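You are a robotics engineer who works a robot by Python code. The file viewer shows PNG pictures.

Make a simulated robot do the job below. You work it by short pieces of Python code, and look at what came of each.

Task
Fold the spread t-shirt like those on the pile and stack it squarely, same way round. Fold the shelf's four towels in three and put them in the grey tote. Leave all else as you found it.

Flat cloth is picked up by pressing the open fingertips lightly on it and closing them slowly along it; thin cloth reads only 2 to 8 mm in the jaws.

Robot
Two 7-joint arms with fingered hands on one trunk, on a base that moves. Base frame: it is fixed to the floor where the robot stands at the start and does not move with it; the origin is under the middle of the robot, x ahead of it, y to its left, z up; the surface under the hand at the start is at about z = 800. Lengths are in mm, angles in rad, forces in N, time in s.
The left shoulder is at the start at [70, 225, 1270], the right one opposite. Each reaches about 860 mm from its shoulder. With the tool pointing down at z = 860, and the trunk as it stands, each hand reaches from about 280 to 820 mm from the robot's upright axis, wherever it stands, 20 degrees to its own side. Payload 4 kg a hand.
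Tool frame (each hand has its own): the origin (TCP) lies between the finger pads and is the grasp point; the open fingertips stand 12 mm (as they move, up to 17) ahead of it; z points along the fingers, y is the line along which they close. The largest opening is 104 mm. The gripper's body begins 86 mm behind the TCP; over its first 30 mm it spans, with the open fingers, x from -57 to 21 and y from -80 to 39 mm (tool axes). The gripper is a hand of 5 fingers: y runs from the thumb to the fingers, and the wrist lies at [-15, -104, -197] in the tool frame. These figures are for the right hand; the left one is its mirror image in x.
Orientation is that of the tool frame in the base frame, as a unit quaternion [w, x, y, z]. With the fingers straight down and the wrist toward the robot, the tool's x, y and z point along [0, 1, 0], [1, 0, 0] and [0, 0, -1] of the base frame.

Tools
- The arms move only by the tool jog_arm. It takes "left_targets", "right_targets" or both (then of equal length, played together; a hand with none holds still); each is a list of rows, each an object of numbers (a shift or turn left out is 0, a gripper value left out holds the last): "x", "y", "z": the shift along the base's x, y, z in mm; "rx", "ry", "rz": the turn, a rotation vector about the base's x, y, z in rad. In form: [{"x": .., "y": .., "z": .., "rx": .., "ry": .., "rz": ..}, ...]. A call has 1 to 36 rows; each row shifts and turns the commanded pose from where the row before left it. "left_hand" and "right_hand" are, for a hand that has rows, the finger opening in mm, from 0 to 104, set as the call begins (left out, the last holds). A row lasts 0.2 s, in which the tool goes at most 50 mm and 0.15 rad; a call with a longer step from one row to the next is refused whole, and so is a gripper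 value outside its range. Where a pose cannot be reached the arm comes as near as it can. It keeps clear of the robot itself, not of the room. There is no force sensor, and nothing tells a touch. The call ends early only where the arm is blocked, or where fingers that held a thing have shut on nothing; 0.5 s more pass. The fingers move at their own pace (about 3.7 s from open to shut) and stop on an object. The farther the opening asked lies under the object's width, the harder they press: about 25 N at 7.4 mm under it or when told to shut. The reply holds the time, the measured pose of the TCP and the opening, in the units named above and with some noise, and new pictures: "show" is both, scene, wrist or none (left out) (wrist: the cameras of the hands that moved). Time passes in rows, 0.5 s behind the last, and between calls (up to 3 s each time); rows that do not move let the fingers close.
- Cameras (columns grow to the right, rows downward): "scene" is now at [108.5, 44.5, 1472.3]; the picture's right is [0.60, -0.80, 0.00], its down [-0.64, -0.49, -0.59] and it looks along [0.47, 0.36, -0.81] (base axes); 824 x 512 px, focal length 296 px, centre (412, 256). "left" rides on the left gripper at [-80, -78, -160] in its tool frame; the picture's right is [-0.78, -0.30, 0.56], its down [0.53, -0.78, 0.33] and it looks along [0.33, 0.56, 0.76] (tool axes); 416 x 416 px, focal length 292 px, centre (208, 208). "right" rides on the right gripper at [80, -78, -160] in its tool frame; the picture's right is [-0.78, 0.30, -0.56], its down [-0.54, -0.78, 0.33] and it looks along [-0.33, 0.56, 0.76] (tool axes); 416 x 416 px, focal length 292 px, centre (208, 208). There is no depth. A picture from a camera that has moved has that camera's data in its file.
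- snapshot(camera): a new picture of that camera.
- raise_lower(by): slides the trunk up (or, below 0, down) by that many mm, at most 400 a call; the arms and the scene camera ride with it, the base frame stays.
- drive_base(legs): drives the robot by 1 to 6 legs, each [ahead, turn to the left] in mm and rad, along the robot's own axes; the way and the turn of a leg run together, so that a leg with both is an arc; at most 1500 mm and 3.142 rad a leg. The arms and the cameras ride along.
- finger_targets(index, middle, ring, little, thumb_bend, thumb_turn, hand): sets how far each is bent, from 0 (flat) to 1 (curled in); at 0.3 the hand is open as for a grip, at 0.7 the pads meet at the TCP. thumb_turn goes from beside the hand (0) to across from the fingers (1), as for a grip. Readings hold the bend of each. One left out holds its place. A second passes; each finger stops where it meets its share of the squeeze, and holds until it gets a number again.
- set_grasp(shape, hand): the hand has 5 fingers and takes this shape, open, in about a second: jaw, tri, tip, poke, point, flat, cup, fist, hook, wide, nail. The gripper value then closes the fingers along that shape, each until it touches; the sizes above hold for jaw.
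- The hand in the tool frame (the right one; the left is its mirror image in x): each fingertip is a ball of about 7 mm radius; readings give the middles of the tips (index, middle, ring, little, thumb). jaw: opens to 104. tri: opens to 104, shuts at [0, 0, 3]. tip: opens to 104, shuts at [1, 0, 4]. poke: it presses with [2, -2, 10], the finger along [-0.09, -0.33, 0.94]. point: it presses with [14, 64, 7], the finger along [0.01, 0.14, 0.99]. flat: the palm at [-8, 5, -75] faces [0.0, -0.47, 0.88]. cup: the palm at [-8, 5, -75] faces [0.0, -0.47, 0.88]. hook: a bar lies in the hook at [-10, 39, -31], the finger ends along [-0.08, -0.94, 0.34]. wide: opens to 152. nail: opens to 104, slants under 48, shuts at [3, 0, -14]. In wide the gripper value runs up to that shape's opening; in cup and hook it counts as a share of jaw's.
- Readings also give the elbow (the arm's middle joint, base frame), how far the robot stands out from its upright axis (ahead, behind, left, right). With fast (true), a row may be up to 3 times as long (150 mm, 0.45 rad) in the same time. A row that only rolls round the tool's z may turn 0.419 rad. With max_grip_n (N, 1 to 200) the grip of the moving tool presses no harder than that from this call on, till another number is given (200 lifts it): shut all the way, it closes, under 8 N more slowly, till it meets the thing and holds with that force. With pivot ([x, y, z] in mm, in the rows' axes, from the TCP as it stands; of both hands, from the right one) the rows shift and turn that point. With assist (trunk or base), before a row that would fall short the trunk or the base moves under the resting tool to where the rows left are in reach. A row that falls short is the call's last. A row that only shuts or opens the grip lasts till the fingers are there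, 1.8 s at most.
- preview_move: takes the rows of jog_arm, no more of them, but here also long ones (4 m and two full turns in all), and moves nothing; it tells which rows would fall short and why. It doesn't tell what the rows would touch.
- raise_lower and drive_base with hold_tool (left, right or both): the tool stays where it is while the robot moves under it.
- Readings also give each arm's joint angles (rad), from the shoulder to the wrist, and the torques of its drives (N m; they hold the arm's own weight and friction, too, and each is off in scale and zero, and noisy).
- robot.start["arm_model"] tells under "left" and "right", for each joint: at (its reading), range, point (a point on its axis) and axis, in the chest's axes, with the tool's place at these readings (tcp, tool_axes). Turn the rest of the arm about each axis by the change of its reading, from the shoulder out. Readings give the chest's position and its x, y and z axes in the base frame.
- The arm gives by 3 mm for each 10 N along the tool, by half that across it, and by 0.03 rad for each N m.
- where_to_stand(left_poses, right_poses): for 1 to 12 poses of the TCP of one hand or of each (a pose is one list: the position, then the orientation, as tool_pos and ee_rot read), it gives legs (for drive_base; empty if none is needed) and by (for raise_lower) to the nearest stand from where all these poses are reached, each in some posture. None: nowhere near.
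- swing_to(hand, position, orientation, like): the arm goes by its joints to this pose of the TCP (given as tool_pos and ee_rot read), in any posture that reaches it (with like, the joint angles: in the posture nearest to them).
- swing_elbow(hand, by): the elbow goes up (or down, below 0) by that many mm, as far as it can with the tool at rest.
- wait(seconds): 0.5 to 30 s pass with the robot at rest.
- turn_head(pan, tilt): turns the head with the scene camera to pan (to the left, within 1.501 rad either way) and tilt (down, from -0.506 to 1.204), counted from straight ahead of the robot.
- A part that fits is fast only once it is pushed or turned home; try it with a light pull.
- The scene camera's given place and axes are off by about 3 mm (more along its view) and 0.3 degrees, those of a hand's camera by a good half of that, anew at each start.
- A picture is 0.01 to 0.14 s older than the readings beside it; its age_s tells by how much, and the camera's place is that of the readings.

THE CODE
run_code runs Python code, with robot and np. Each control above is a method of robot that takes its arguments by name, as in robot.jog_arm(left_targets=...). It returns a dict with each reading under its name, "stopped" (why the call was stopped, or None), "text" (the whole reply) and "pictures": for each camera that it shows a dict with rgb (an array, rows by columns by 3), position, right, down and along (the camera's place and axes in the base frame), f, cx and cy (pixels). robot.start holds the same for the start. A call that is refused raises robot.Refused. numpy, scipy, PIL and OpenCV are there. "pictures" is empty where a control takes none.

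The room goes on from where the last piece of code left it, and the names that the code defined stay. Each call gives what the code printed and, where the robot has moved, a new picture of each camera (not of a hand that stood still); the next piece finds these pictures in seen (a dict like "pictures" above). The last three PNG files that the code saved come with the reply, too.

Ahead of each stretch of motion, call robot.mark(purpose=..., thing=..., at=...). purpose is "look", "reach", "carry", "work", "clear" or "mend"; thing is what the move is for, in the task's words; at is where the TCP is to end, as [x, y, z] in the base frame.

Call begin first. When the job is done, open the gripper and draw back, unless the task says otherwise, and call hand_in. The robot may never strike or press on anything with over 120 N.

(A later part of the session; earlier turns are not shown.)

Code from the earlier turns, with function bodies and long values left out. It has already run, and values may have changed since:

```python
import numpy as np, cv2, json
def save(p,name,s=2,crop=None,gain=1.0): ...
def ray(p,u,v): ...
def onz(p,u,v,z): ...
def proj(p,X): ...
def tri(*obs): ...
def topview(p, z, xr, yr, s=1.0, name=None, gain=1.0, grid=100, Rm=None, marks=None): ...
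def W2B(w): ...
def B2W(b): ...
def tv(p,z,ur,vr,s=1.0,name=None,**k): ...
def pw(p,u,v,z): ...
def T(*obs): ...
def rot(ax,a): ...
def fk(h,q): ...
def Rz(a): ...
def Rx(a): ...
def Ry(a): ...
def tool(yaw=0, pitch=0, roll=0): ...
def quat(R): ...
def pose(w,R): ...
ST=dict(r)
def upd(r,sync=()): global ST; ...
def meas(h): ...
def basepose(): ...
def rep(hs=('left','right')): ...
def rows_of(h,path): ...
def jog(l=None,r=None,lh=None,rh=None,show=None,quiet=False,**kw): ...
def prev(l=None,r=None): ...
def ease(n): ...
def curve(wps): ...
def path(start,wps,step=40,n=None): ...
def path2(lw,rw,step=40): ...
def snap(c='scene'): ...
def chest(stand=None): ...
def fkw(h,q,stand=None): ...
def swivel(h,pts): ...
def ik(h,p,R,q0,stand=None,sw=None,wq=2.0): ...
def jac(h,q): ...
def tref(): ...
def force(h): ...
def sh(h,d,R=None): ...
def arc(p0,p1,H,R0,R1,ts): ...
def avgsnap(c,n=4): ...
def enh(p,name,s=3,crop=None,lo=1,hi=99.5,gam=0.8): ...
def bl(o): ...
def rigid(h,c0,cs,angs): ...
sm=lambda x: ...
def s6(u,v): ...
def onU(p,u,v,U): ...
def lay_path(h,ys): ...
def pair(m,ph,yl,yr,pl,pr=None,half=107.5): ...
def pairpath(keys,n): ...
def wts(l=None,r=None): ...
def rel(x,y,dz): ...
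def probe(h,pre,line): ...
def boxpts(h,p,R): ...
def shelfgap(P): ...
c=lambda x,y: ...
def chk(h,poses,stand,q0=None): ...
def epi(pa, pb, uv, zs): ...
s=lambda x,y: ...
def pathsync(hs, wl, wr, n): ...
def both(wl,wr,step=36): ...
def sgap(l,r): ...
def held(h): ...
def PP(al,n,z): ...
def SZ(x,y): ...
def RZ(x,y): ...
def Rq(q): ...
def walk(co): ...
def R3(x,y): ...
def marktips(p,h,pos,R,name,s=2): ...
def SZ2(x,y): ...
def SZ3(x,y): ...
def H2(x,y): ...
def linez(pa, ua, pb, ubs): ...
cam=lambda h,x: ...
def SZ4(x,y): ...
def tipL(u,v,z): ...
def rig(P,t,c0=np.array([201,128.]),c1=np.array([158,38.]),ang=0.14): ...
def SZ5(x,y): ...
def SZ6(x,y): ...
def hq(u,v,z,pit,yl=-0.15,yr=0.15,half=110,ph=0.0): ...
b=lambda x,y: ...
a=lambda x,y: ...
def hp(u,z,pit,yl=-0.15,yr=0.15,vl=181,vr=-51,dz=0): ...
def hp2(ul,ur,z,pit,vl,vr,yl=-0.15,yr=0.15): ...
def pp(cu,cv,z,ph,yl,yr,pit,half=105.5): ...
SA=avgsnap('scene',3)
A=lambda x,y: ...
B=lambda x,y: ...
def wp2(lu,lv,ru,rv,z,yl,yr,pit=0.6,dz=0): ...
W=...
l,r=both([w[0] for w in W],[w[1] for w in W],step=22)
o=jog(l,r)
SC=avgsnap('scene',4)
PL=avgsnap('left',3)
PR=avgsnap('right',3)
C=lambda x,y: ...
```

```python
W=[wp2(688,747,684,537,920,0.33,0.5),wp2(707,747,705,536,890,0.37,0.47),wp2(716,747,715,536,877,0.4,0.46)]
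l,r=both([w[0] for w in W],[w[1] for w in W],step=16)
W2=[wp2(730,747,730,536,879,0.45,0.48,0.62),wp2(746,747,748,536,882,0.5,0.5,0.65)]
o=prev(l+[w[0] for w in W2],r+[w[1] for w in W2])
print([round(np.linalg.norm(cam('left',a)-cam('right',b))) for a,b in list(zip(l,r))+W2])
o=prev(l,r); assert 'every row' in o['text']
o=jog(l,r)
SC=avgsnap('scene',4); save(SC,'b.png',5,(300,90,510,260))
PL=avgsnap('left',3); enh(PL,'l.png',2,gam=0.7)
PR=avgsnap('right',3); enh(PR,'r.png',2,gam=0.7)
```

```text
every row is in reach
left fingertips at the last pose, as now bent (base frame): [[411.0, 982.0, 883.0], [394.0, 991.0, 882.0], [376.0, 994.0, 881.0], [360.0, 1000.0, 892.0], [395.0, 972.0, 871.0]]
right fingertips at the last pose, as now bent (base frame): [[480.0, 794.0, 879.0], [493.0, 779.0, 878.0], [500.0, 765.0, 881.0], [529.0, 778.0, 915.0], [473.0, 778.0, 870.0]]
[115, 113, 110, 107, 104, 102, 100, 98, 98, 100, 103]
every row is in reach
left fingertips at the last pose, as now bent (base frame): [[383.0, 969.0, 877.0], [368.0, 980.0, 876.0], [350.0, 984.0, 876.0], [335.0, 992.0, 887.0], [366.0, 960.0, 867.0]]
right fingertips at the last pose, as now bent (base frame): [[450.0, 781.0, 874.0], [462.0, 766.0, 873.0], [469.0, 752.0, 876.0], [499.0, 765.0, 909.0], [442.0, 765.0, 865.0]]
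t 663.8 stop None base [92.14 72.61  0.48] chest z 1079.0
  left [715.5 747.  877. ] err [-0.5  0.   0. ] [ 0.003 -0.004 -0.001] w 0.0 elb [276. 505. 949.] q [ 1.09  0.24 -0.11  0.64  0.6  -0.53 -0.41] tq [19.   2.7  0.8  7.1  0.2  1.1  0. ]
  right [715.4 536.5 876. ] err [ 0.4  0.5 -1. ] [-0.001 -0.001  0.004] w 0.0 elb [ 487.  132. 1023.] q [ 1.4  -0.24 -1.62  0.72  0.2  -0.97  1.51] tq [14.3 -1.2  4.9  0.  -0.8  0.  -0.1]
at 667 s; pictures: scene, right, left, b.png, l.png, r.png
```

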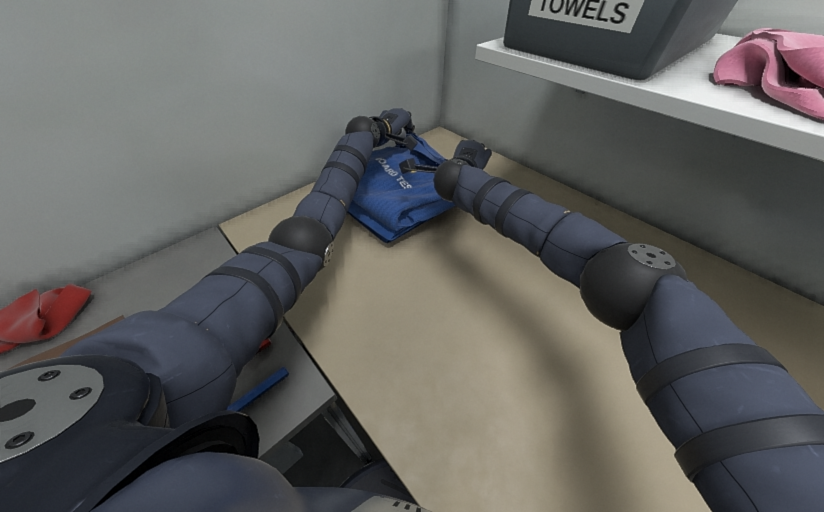

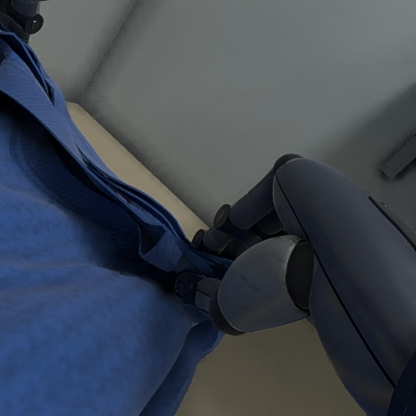

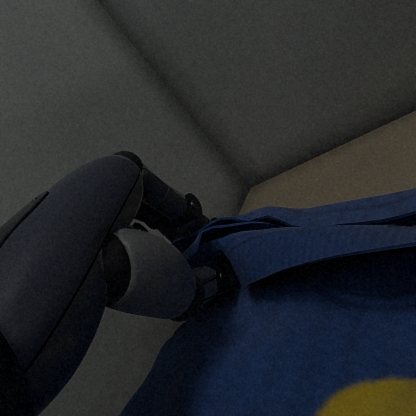

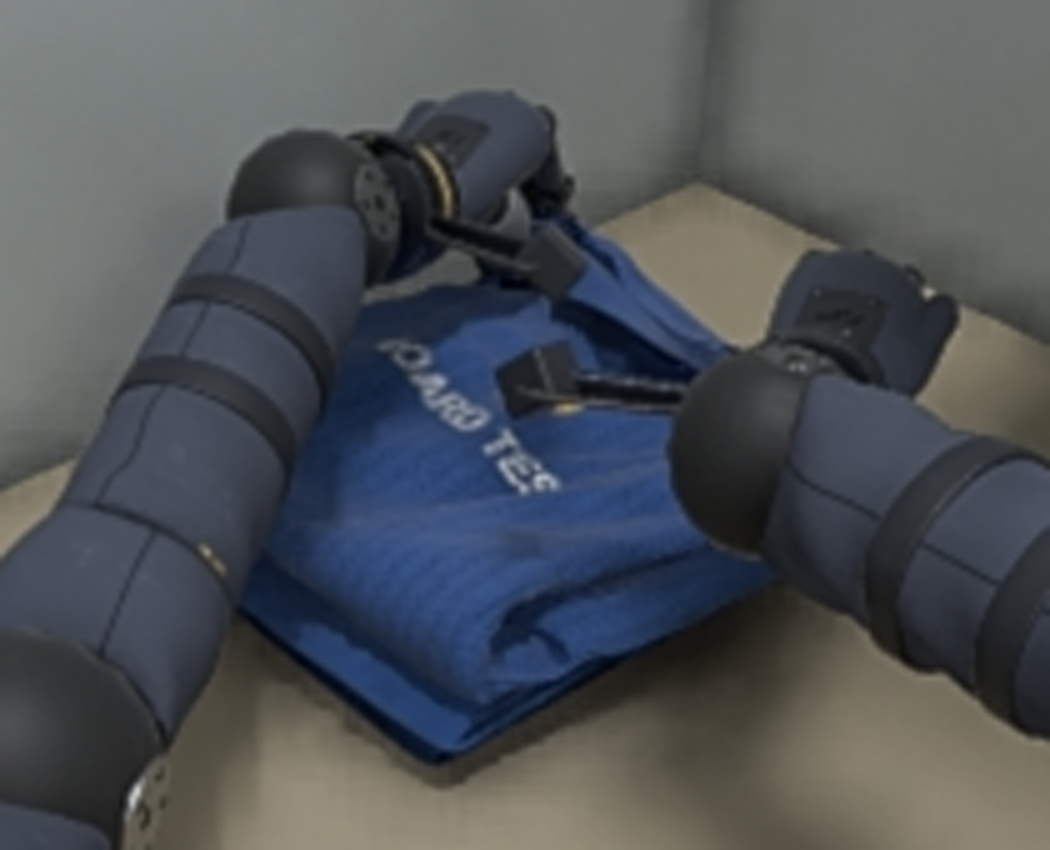

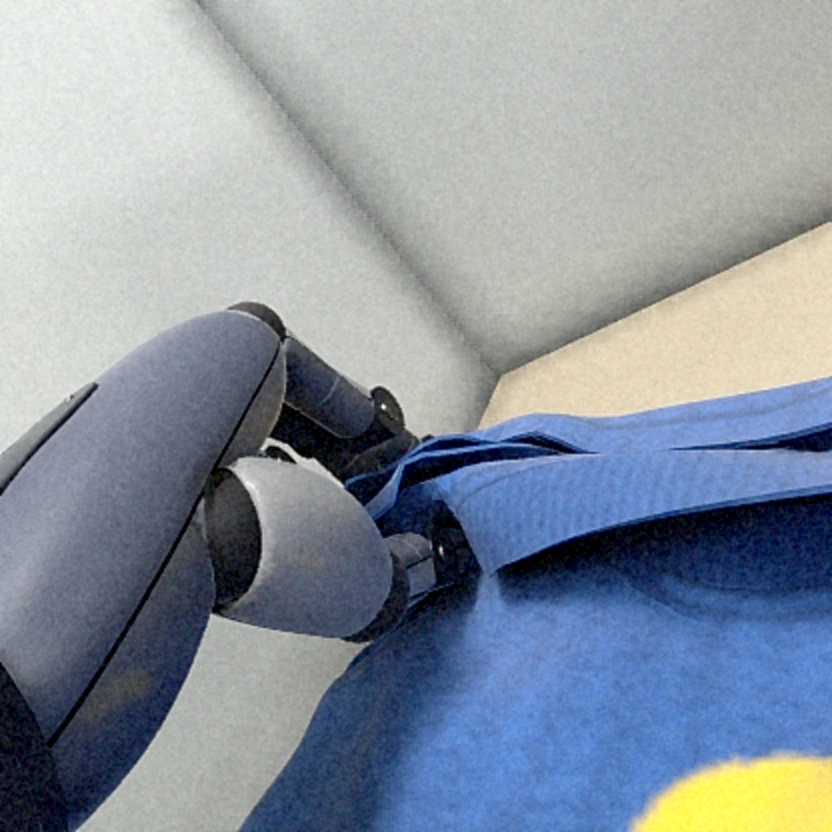

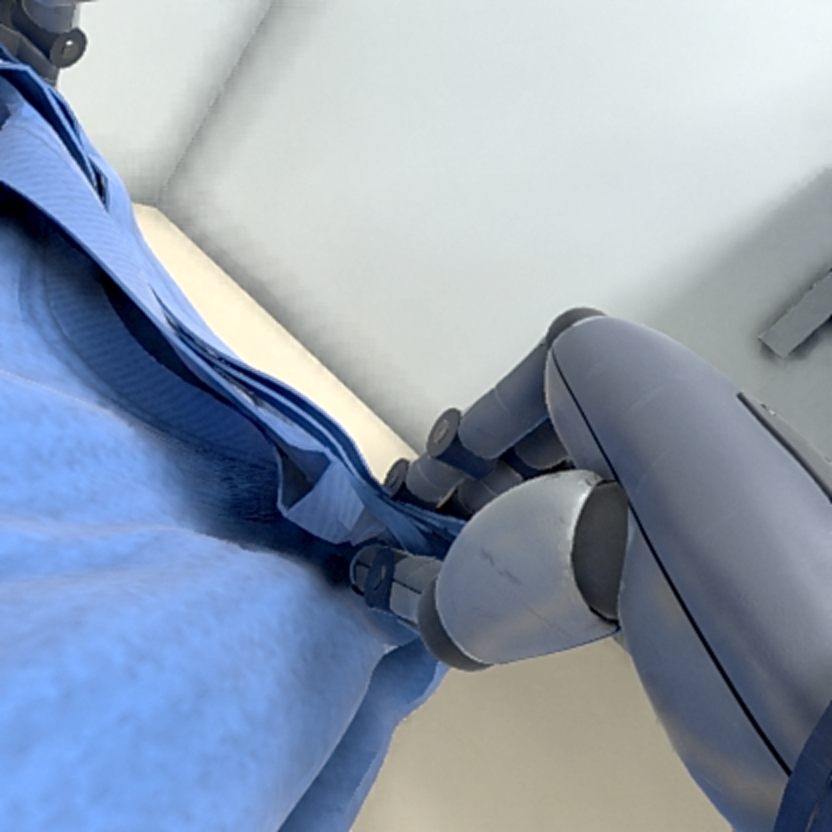

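```python
C=lambda x,y:(SC,300+x/5,90+y/5)
for z in (835,845,855,865): print(z,[np.round(pw(*C(*q),z)[:2]) for q in [(480,708),(380,640),(275,560),(640,635),(720,570),(490,640),(470,415),(400,300)]])
print('pile corner',np.round(pw(*C(442,750),826)))
print('collar tip L',T((PL,497/2,574/2),C(555,310)))
print('logo',T((PL,790/2,755/2),C(565,385)))
tv(SC,855,(380,850),(450,870),2,'t.png',gain=1.5)
for h in ('left','right'):
    P_,R_=meas(h); print(np.round([P_+R_@np.array(f) for f in ST[h+'_fingertips']]))
```

```text
835 [array([479., 520.]), array([474., 585.]), array([472., 665.]), array([564., 506.]), array([626., 514.]), array([511., 550.]), array([622., 696.]), array([670., 816.])]
845 [array([472., 511.]), array([468., 575.]), array([466., 654.]), array([556., 498.]), array([616., 506.]), array([504., 542.]), array([613., 684.]), array([659., 801.])]
855 [array([466., 503.]), array([461., 566.]), array([460., 642.]), array([548., 491.]), array([606., 498.]), array([497., 533.]), array([603., 672.]), array([648., 786.])]
865 [array([459., 495.]), array([455., 556.]), array([454., 631.]), array([539., 483.]), array([597., 490.]), array([490., 524.]), array([594., 660.]), array([638., 772.])]
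pile corner [455. 518. 826.]
collar tip L (array([744.3, 766.9, 821. ]), [4.1, 4.1])
logo (array([652.8, 650.7, 861.5]), [1.6, 1.6])
[[730. 744. 878.]
 [719. 761. 877.]
 [704. 771. 876.]
 [694. 785. 888.]
 [710. 743. 869.]]
[[718. 545. 875.]
 [725. 527. 873.]
 [724. 511. 876.]
 [757. 510. 908.]
 [705. 534. 864.]]
at 667 s; pictures: t.png
```

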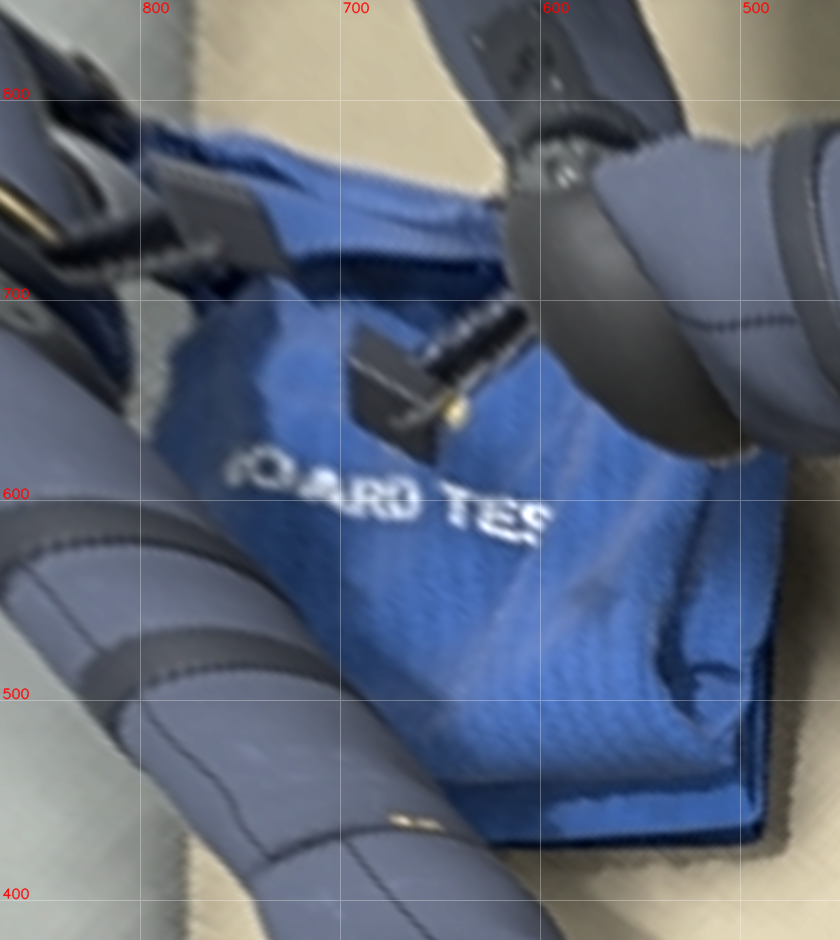

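```python
robot.mark(purpose='clear',thing='folded t-shirt',at=list(W2B([745,642,890])))
W=[wp2(715,747,714,536,879,0.4,0.46),wp2(714,747,713,536,882,0.4,0.46),wp2(714,747,713,536,884,0.4,0.46),wp2(716,747,715,536,886,0.41,0.46),
   wp2(721,747,721,536,887,0.43,0.47,0.6),wp2(728,747,729,536,888,0.45,0.48,0.61),wp2(735,747,737,536,888,0.47,0.49,0.62),wp2(742,747,744,536,889,0.49,0.5,0.64),wp2(747,747,749,536,890,0.5,0.5,0.65)]
l=[w[0] for w in W]; r=[w[1] for w in W]
o=prev(l,r); assert 'every row' in o['text']
o=jog(l,r,lh=40,rh=40)
SC=avgsnap('scene',4); save(SC,'b.png',5,(300,90,510,260))
PL=avgsnap('left',3); enh(PL,'l.png',2,gam=0.7)
PR=avgsnap('right',3); enh(PR,'r.png',2,gam=0.7)
```

```text
every row is in reach
left fingertips at the last pose, as now bent (base frame): [[412.0, 982.0, 891.0], [395.0, 992.0, 890.0], [377.0, 994.0, 889.0], [361.0, 1000.0, 900.0], [395.0, 971.0, 880.0]]
right fingertips at the last pose, as now bent (base frame): [[482.0, 795.0, 888.0], [495.0, 780.0, 887.0], [501.0, 766.0, 889.0], [530.0, 778.0, 923.0], [474.0, 779.0, 878.0]]
t 669.5 stop None base [92.14 72.61  0.48] chest z 1079.0
  left [747.5 746.2 889.4] err [ 0.5 -0.8 -0.6] [ 0.001 -0.003  0.   ] w 39.8 elb [303. 490. 982.] q [ 1.21  0.16 -0.1   0.43  0.37 -0.35 -0.23] tq [20.   1.4  0.4  7.6  0.   1.1  0. ]
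  right [749.2 536.9 888.9] err [ 0.2  0.9 -1.1] [-0.004 -0.003 -0.001] w 40.6 elb [ 488.  133. 1026.] q [ 1.4  -0.24 -1.61  0.61  0.16 -0.83  1.5 ] tq [14.7 -1.   4.4  0.3 -0.7  0.1  0. ]
at 672 s; pictures: scene, right, left, b.png, l.png, r.png
```

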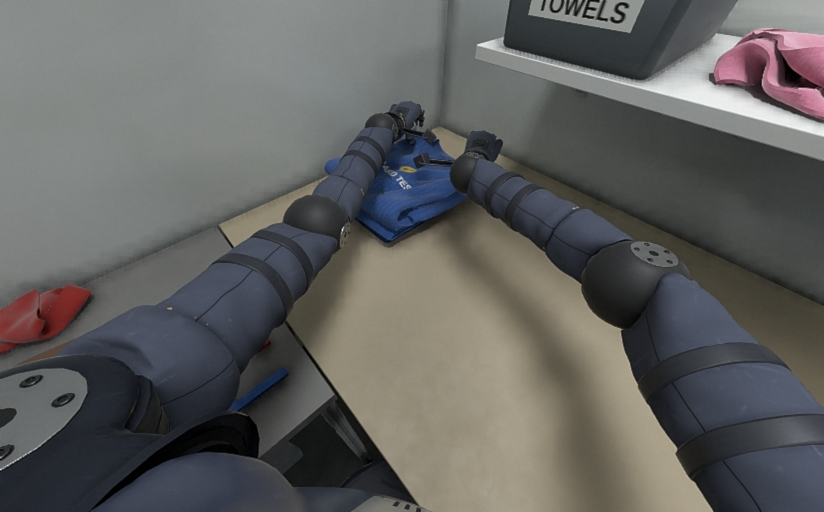

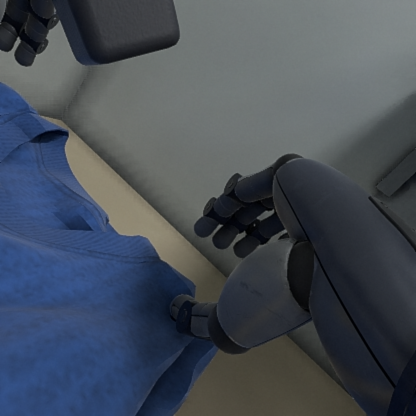

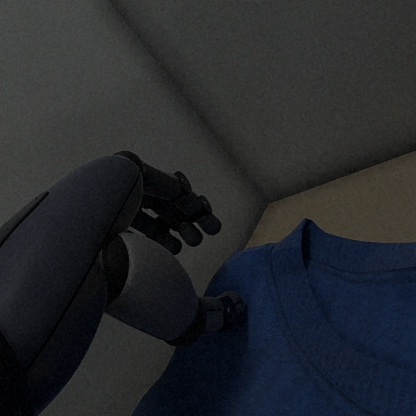

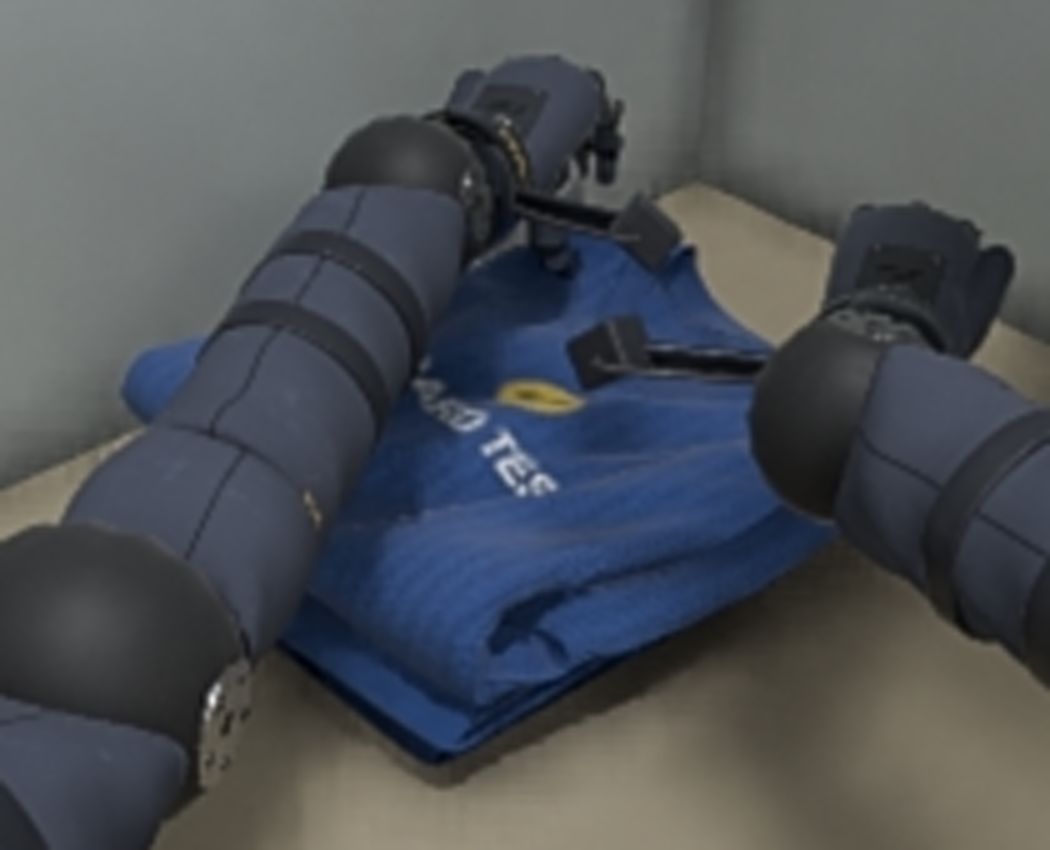

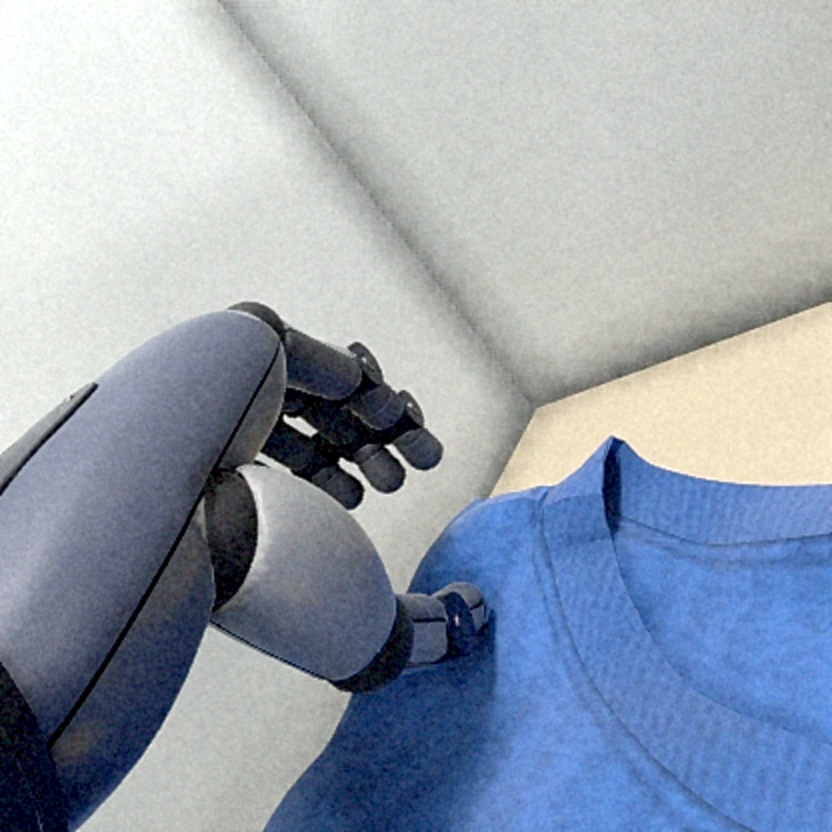

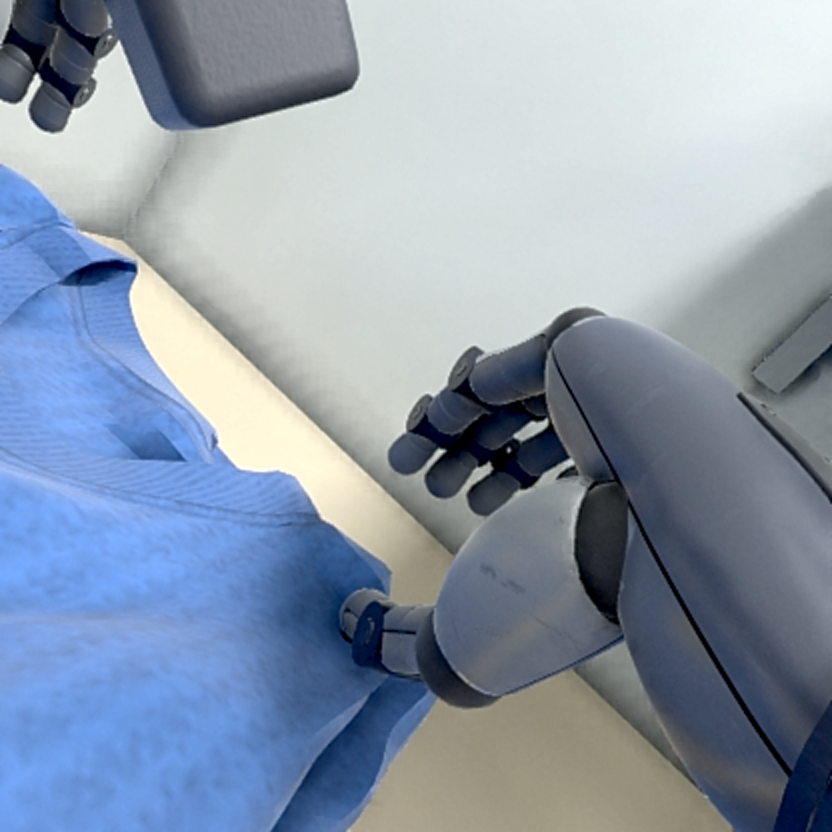

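```python
robot.mark(purpose='clear',thing='folded t-shirt',at=list(W2B([420,480,1000])))
W=[wp2(738,744,740,534,915,0.5,0.5,0.65),wp2(640,715,660,470,960,0.5,0.5,0.62),wp2(480,690,590,330,990,0.6,0.45,0.6),wp2(370,660,540,190,1000,0.7,0.4,0.55)]
l,r=both([w[0] for w in W],[w[1] for w in W],step=38)
print(len(l),sgap(l,r))
o=prev(l,r); assert 'every row' in o['text'] and min(sgap(l,r))>18
k=5
o=jog(l,r)
SD=avgsnap('scene',4); save(SD,'b.png',5,(300,90,510,260))
tv(SD,850,(380,880),(450,870),2,'t.png',gain=1.5)
```

```text
15 [105, 87, 80, 66, 57, 56, 59, 55, 56, 61, 68, 76, 85, 90, 92]
right hand would fall short: row 15 (row 15: joint 4, 6 at its end (1 is at the shoulder); short by 7.0 mm and 0.0 rad; the last pose is in reach with the trunk moved by -50.0 mm; with assist the robot looks for a place from which the rows are in reach)
left fingertips at the last pose, as now bent (base frame): [[101.0, 771.0, 1010.0], [86.0, 779.0, 1010.0], [71.0, 785.0, 1014.0], [55.0, 788.0, 1026.0], [75.0, 732.0, 982.0]]
right fingertips at the last pose, as now bent (base frame): [[437.0, 407.0, 1010.0], [449.0, 396.0, 1010.0], [460.0, 383.0, 1014.0], [467.0, 369.0, 1026.0], [408.0, 369.0, 982.0]]
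Traceback (most recent call last):
  File "code243", line 5, in <module>
    o=prev(l,r); assert 'every row' in o['text'] and min(sgap(l,r))>18
                        ^^^^^^^^^^^^^^^^^^^^^^^^^^^^^^^^^^^^^^^^^^^^^^
AssertionError
at 673 s; pictures: scene
```

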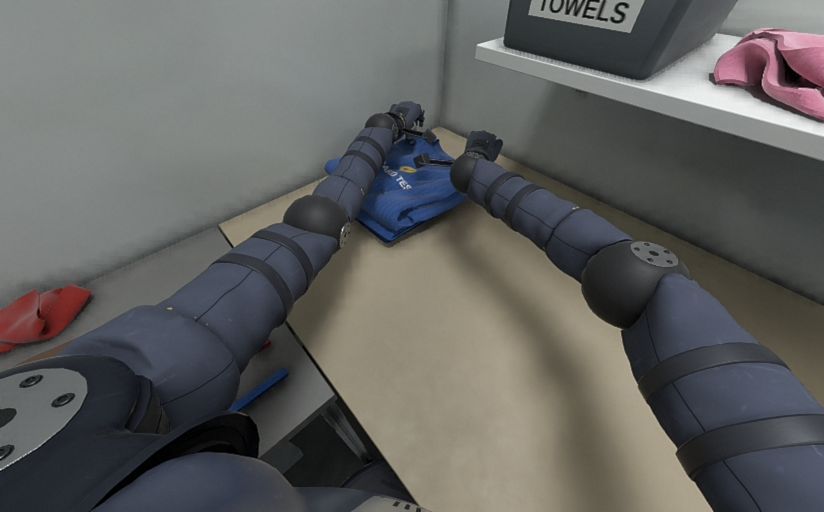

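```python
W=[wp2(738,744,740,534,915,0.5,0.5,0.65),wp2(640,722,670,470,960,0.5,0.5,0.62),wp2(500,700,615,350,990,0.5,0.42,0.55),wp2(410,680,590,230,1000,0.45,0.3,0.5)]
l,r=both([w[0] for w in W],[w[1] for w in W],step=38)
print(len(l),sgap(l,r))
o=prev(l,r); assert 'every row' in o['text'] and min(sgap(l,r))>18
o=jog(l,r)
SD=avgsnap('scene',4); save(SD,'b.png',5,(300,90,510,260))
tv(SD,850,(380,880),(450,870),2,'t.png',gain=1.5)
PL=avgsnap('left',4); enh(PL,'l.png',2.5,gam=0.7)
```

```text
13 [104, 86, 78, 64, 53, 48, 50, 48, 46, 46, 49, 51, 52]
every row is in reach
left fingertips at the last pose, as now bent (base frame): [[135.0, 801.0, 1009.0], [122.0, 812.0, 1009.0], [109.0, 822.0, 1013.0], [95.0, 829.0, 1024.0], [98.0, 768.0, 983.0]]
right fingertips at the last pose, as now bent (base frame): [[470.0, 463.0, 1008.0], [481.0, 450.0, 1008.0], [490.0, 437.0, 1012.0], [497.0, 422.0, 1025.0], [437.0, 427.0, 983.0]]
t 680.0 stop stopped in row 11 (left hand): the arm was blocked; the commanded pose is now the measured one base [92.28 72.66  0.48] chest z 1079.0
  left [ 483.6  697.2 1008.9] err [73.6 17.2  8.9] [ 0.019 -0.058  0.038] w 39.8 elb [156. 530. 864.] q [ 0.68  0.47  0.18  1.88  0.49 -1.4   0.  ] tq [12.7  5.6  2.   4.6 -0.1  1.2  0. ]
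  right [607.8 318.8 993.4] err [17.8 88.8 -6.6] [ 0.018 -0.041  0.09 ] w 40.6 elb [ 582.  -41. 1085.] q [ 1.58  0.37 -1.49  2.01  0.42 -1.75  1.57] tq [11.6 -0.1  7.2  0.2 -1.   0.2 -0. ]
clock: 680.0
left_tool_pos: [174.8, 830.3, 1008.9]
left_ee_rot: [0.097, 0.321, 0.906, 0.259]
left_grip_width: 39.8
left_shape: jaw
left_bend: [0.55, 0.54, 0.54, 0.54, 0.55, 1.0]
left_fingertips: [[-5.3, 26.7, 3.8], [10.7, 27.0, 4.1], [27.1, 27.9, 0.9], [42.7, 29.8, -12.3], [0.3, -28.0, 3.2]]
left_joint angles: [0.679, 0.471, 0.175, 1.878, 0.492, -1.396, 0.005]
left_joint torques: [12.66, 5.6, 1.96, 4.65, -0.11, 1.22, 0.05]
left_elbow: [-62.0, 549.0, 864.0]
right_tool_pos: [436.2, 529.9, 993.4]
right_ee_rot: [0.101, 0.367, 0.89, 0.249]
right_grip_width: 40.6
right_shape: jaw
right_bend: [0.55,
at 680 s; pictures: scene, right, left, b.png, t.png, l.png
```

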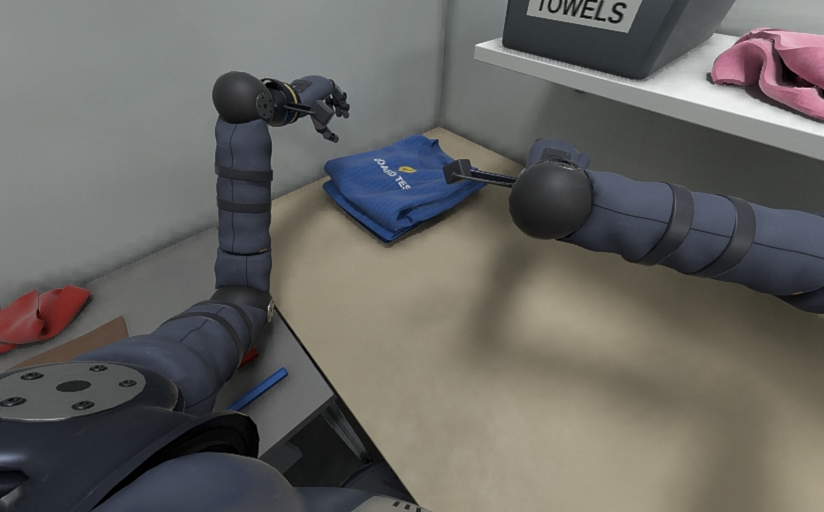

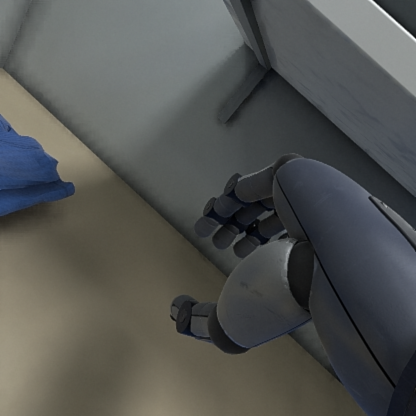

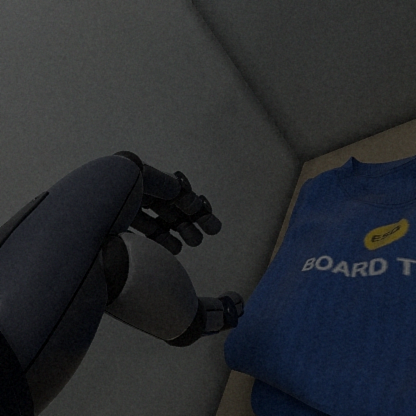

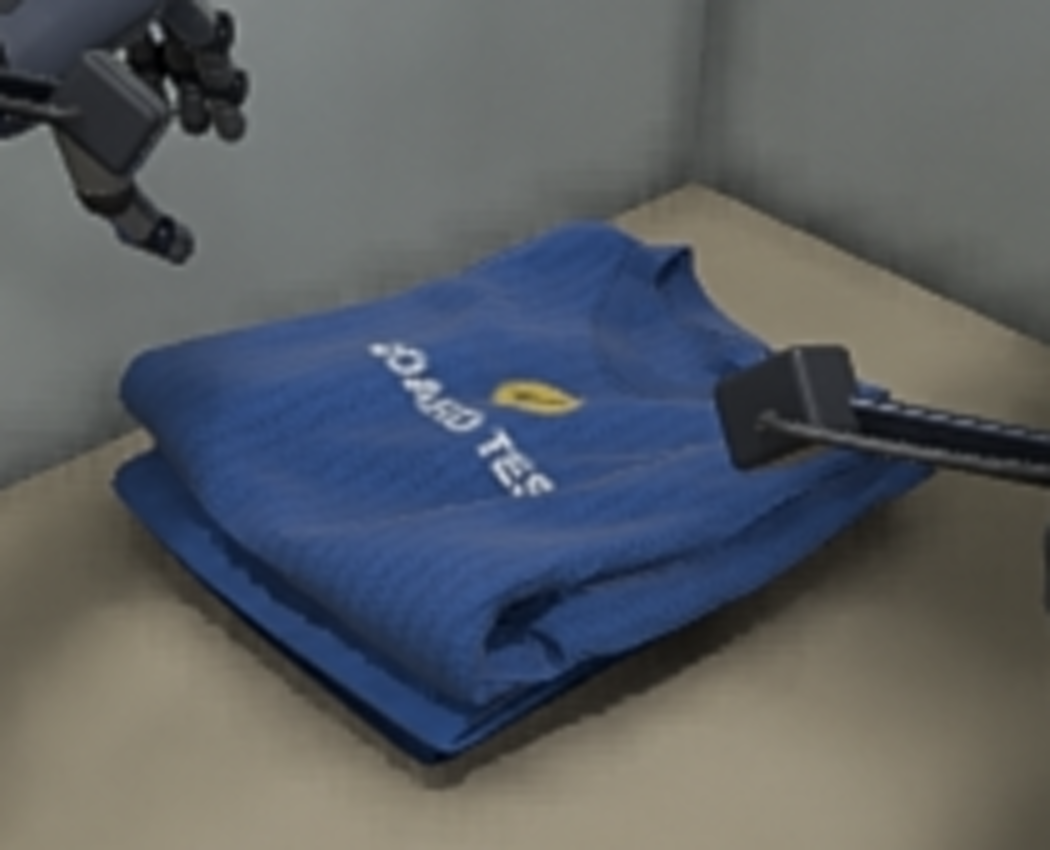

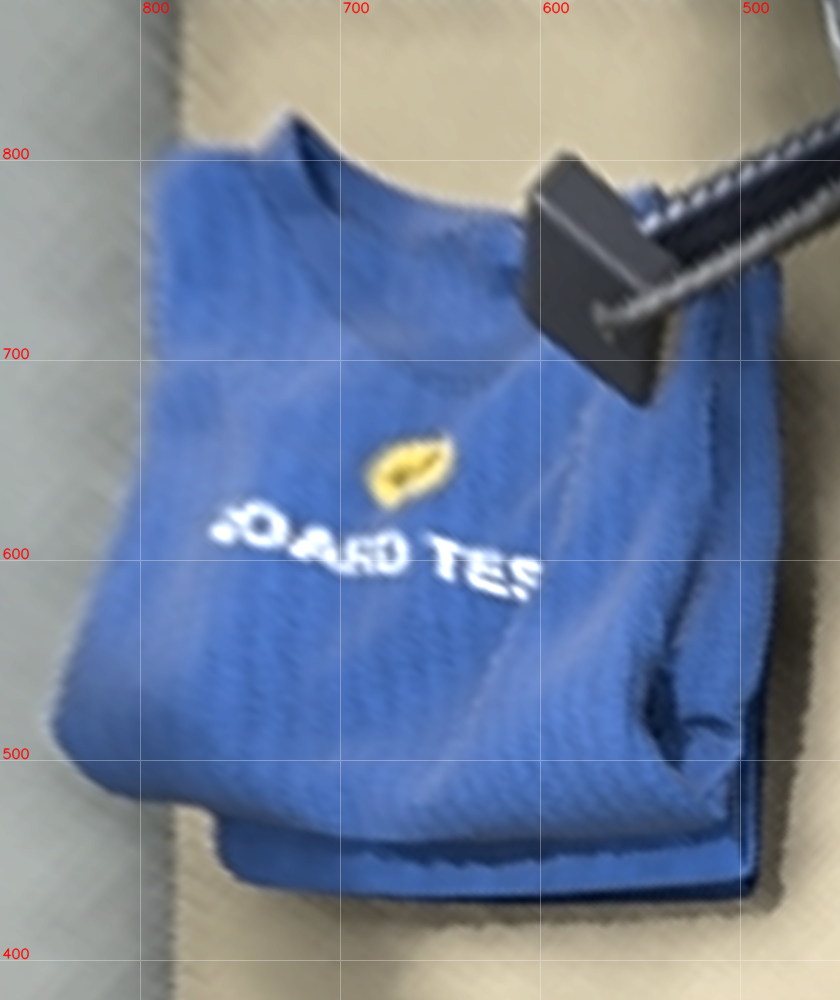

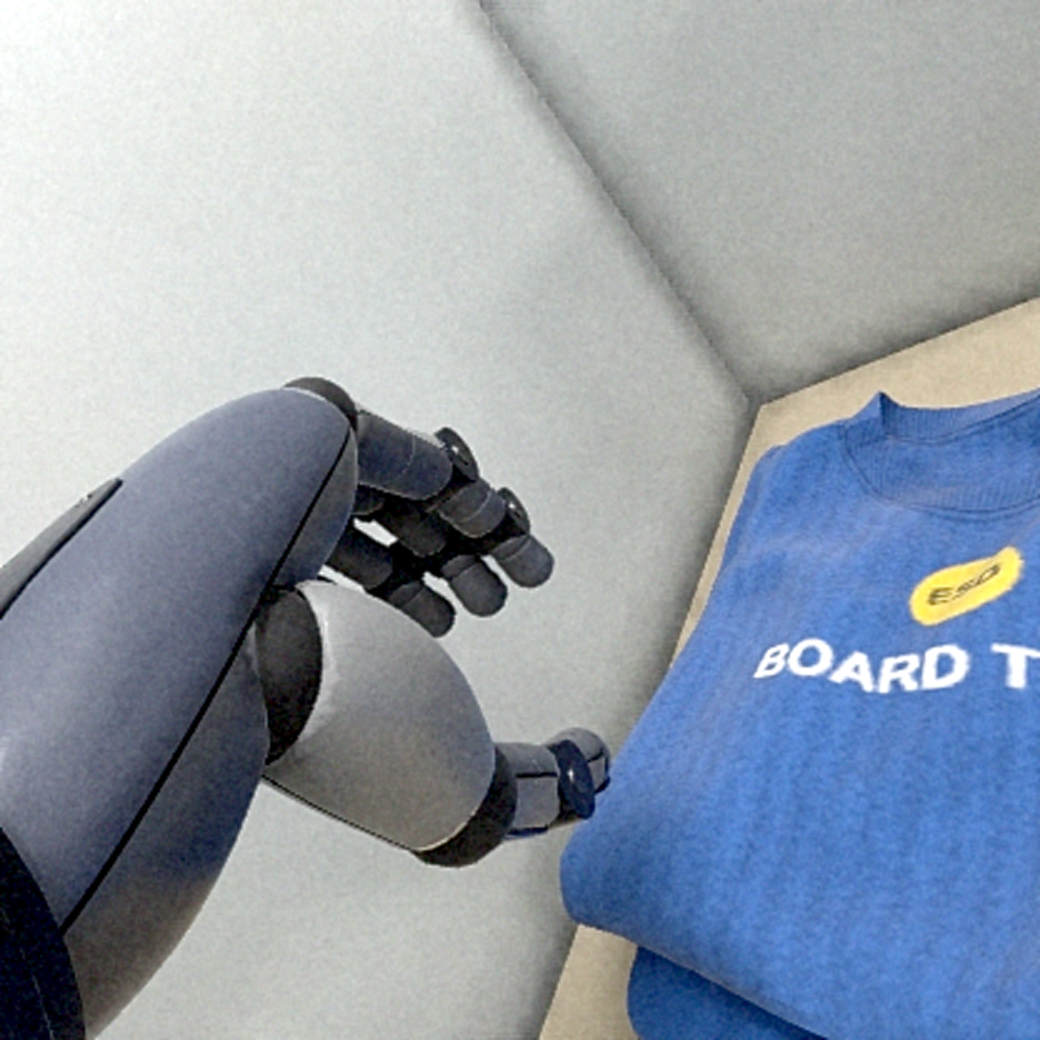

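```python
print(o['text'][600:2200])
robot.mark(purpose='mend',thing='left elbow clear of the side table',at=list(W2B([484,697,1126])))
o=robot.raise_lower(by=117,hold_tool='right'); upd(o,('left','right')); rep()
SE=avgsnap('scene',4)
tv(SE,797,(-20,240),(380,700),3,'t.png',gain=1.5)
tv(SA,797,(-20,240),(380,700),3,'t0.png',gain=1.5)
save(SE,'b.png',5,(300,130,510,300))
```

```text
0.55, 0.55, 0.55, 0.54, 1.0]
right_fingertips: [[6.2, 27.3, 3.6], [-10.6, 26.9, 4.4], [-27.6, 28.0, -0.1], [-41.9, 29.4, -13.7], [-0.1, -28.7, 2.3]]
right_joint angles: [1.585, 0.367, -1.491, 2.011, 0.422, -1.747, 1.567]
right_joint torques: [11.63, -0.09, 7.2, 0.19, -0.96, 0.19, -0.02]
right_elbow: [552.0, 188.0, 1085.0]
left joints allow a turn about the tool's z of: [3.316, -3.84]
right joints allow a turn about the tool's z of: [1.396, -4.363]
trunk travel left (down, up): [-574.0, 366.0]
robot x, y, heading: [56.8, 102.8, 0.879]
stands out: [680.0, 270.0, 450.0, 380.0]
chest position: [56.0, 100.0, 1079.0]
chest axes: [[0.6407, 0.7678, 0.0003], [-0.7678, 0.6407, 0.0004], [0.0002, -0.0005, 1.0]]
head pan, tilt: [0.349, 0.852]
stopped in row 11 (left hand): the arm was blocked; the commanded pose is now the measured one
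t 682.3 stop the arm was blocked; the commanded pose is now the measured one base [92.5  72.67  0.48] chest z 1116.8
  left [ 484.3  697.3 1046.5] err [0. 0. 0.] [0. 0. 0.] w 39.8 elb [157. 530. 901.] q [ 0.68  0.47  0.17  1.88  0.49 -1.4   0.  ] tq [13.3  5.5  1.6  4.8 -0.1  1.   0. ]
  right [606.3 319.2 984.7] err [0. 0. 0.] [0. 0. 0.] w 40.6 elb [ 580.  -42. 1084.] q [ 1.46  0.37 -1.51  2.02  0.3  -1.74  1.58] tq [11.6  0.1  7.3  0.7 -0.9  0.  -0. ]
at 682 s; pictures: scene, right, left, t.png, t0.png, b.png
```

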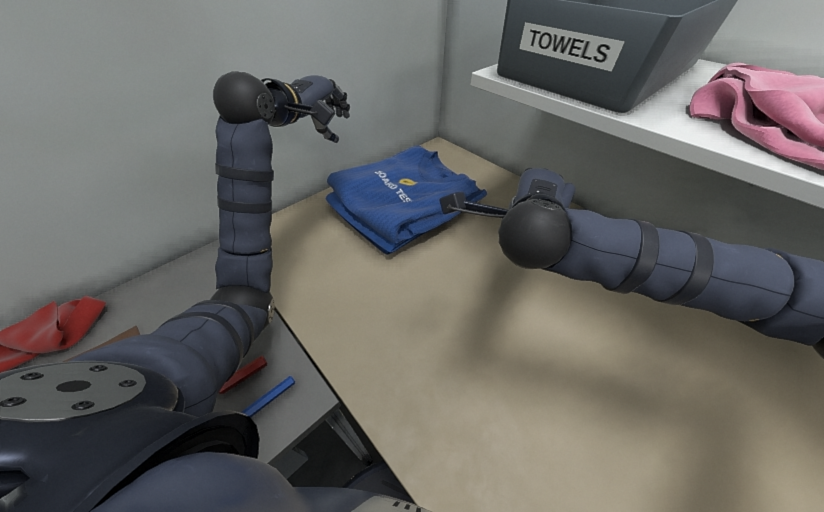

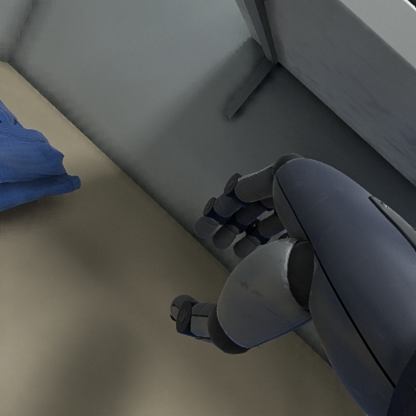

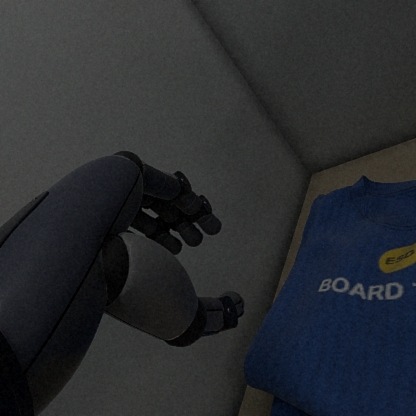

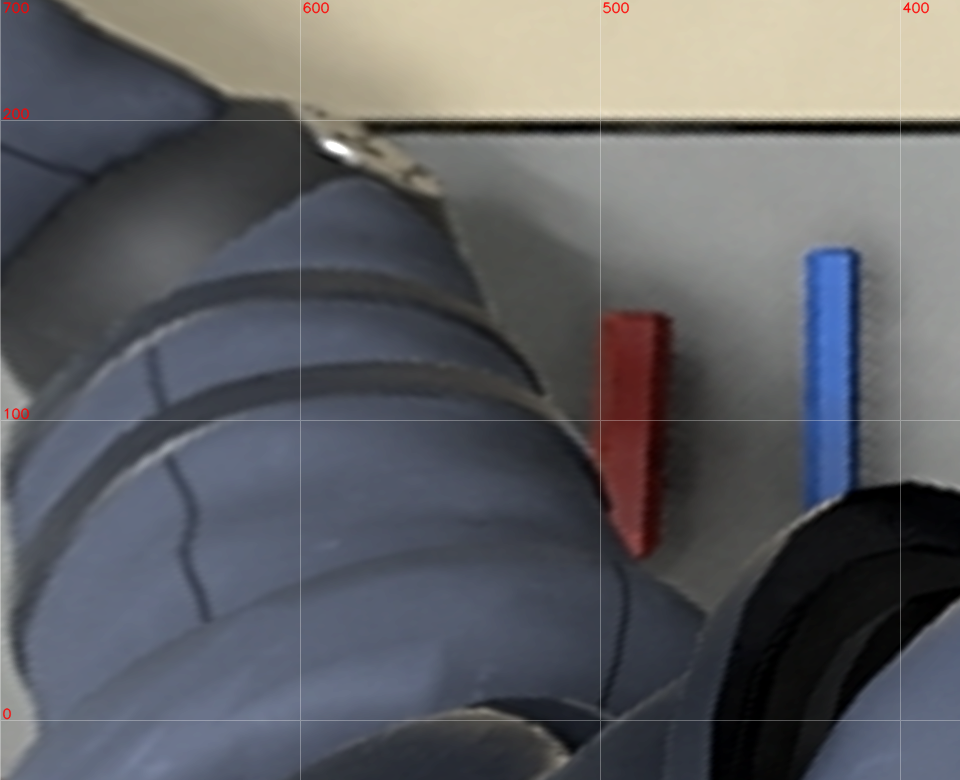

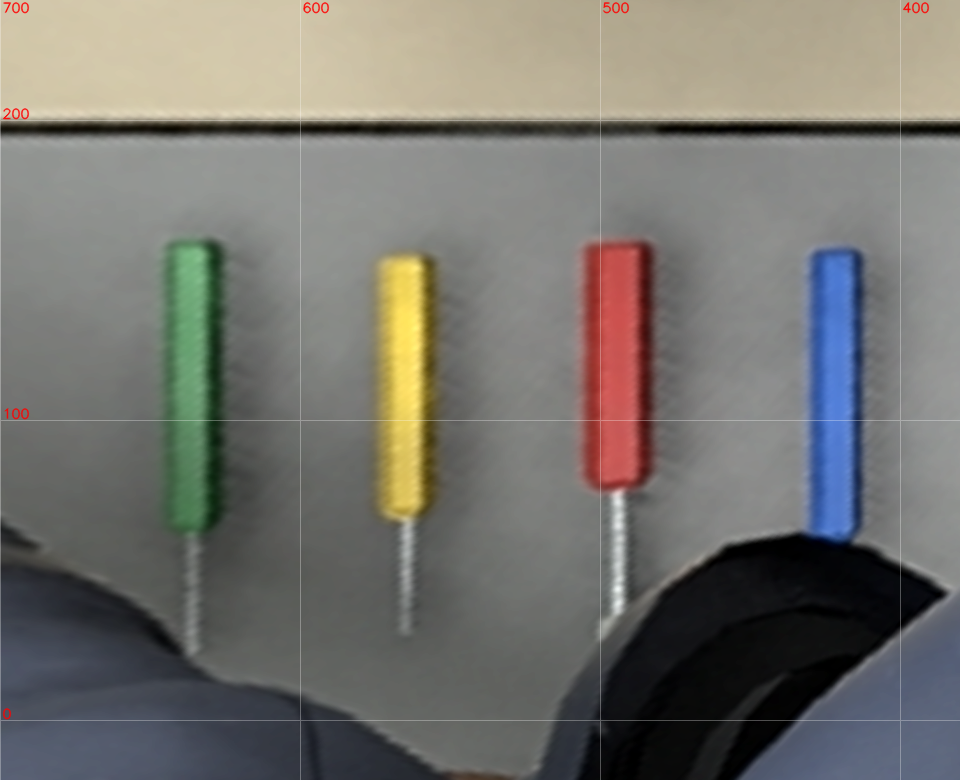

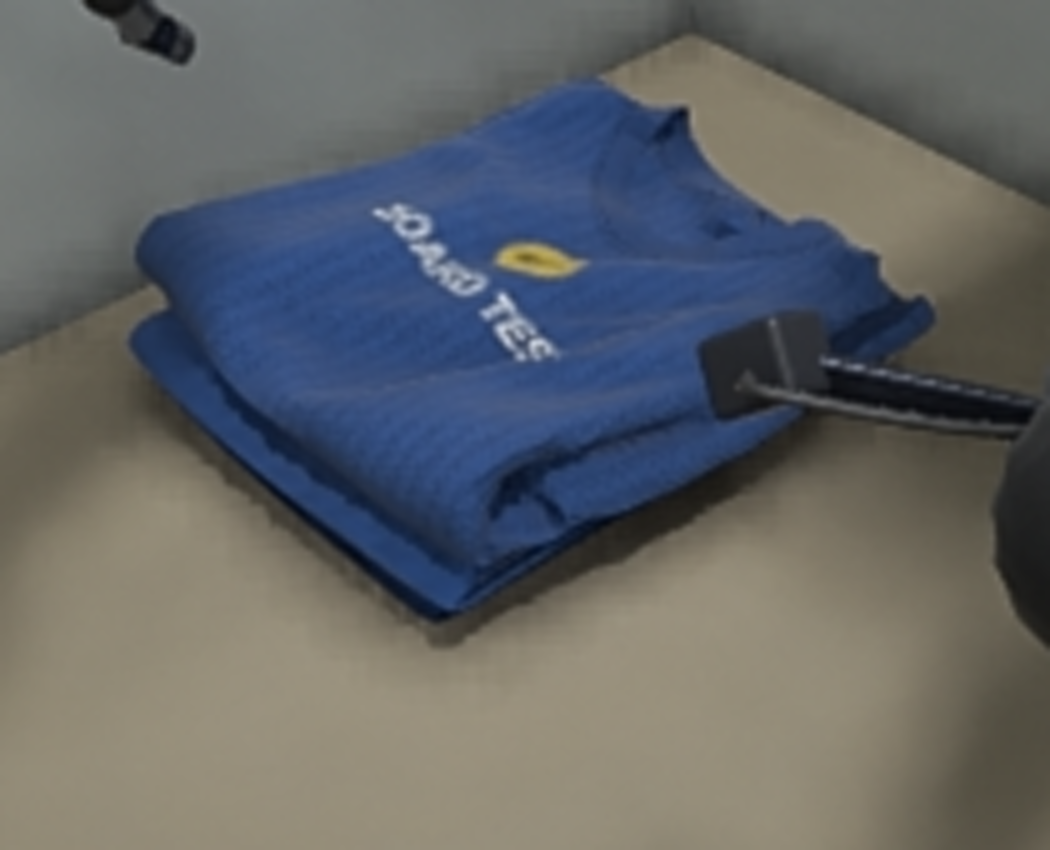

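```python
PL2=avgsnap('left',6); enh(PL2,'l.png',4,(216,150,416,416),gam=0.7); enh(PL,'l0.png',4,(216,150,416,416),gam=0.7)
PR2=avgsnap('right',4); enh(PR2,'r.png',6,(0,90,130,240),gam=0.8)
for h in ('left','right'): print([np.round(j['range'],2).tolist() for j in robot.start['arm_model'][h]['joints']] if 'joints' in robot.start['arm_model'][h] else robot.start['arm_model'][h])
```

```text
{'at': [0.72222, 1.92562, 0.1412, 2.19894, 1.98758, -1.53484, 0.62989], 'range': [[-1.15192, 2.96706], [-0.40143, 2.56563], [-2.56563, 2.56563], [0.03491, 2.51327], [-2.86234, 2.86234], [-2.00713, 2.00713], [-3.00197, 3.00197]], 'point': [[69.8, 154.8, 0.1], [69.8, 224.8, 0.1], [47.1, 317.6, 25.9], [7.2, 533.2, 101.2], [77.2, 489.3, 159.6], [217.4, 364.8, 255.8], [250.5, 364.6, 211.9]], 'axis': [[0.0, -1.0, -0.0002], [0.7502, -0.0001, 0.6612], [0.2297, -0.9377, -0.2608], [0.7194, 0.344, -0.6035], [-0.6654, 0.5906, -0.4565], [-0.4735, -0.8067, -0.3535], [-0.6006, 0.0022, 0.7995]], 'slides': [False, False, False, False, False, False, False], 'tcp': [321.5, 349.4, 58.4], 'tool_axes': [[0.0031, 1.0, -0.0004], [1.0, -0.0031, -0.0015], [-0.0015, -0.0004, -1.0]]}
{'at': [2.43526, 0.24452, -1.38335, 1.70501, 1.81776, -1.77622, 1.50936], 'range': [[-1.15192, 2.96706], [-0.40143, 2.56563], [-2.56563, 2.56563], [0.03491, 2.51327], [-2.86234, 2.86234], [-2.00713, 2.00713], [-3.00197, 3.00197]], 'point': [[69.8, -155.2, 0.0], [69.8, -225.2, 0.0], [132.2, -249.2, 73.1], [277.9, -286.1, 249.7], [283.3, -191.4, 285.0], [268.1, 14.6, 327.3], [301.2, 14.5, 283.4]], 'axis': [[0.0, -1.0, -0.0002], [0.7609, 0.0001, -0.6489], [0.6296, -0.2422, 0.7382], [-0.7768, -0.181, 0.6032], [-0.0718, 0.977, 0.2006], [0.7965, -0.0649, 0.6011], [0.6023, -0.0006, -0.7982]], 'slides': [False, False, False, False, False, False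, False], 'tcp': [372.7, 29.6, 130.2], 'tool_axes': [[0.003, 1.0, 0.0016], [1.0, -0.003, 0.0006], [0.0006, 0.0016, -1.0]]}
at 682 s; pictures: l.png, l0.png, r.png
```

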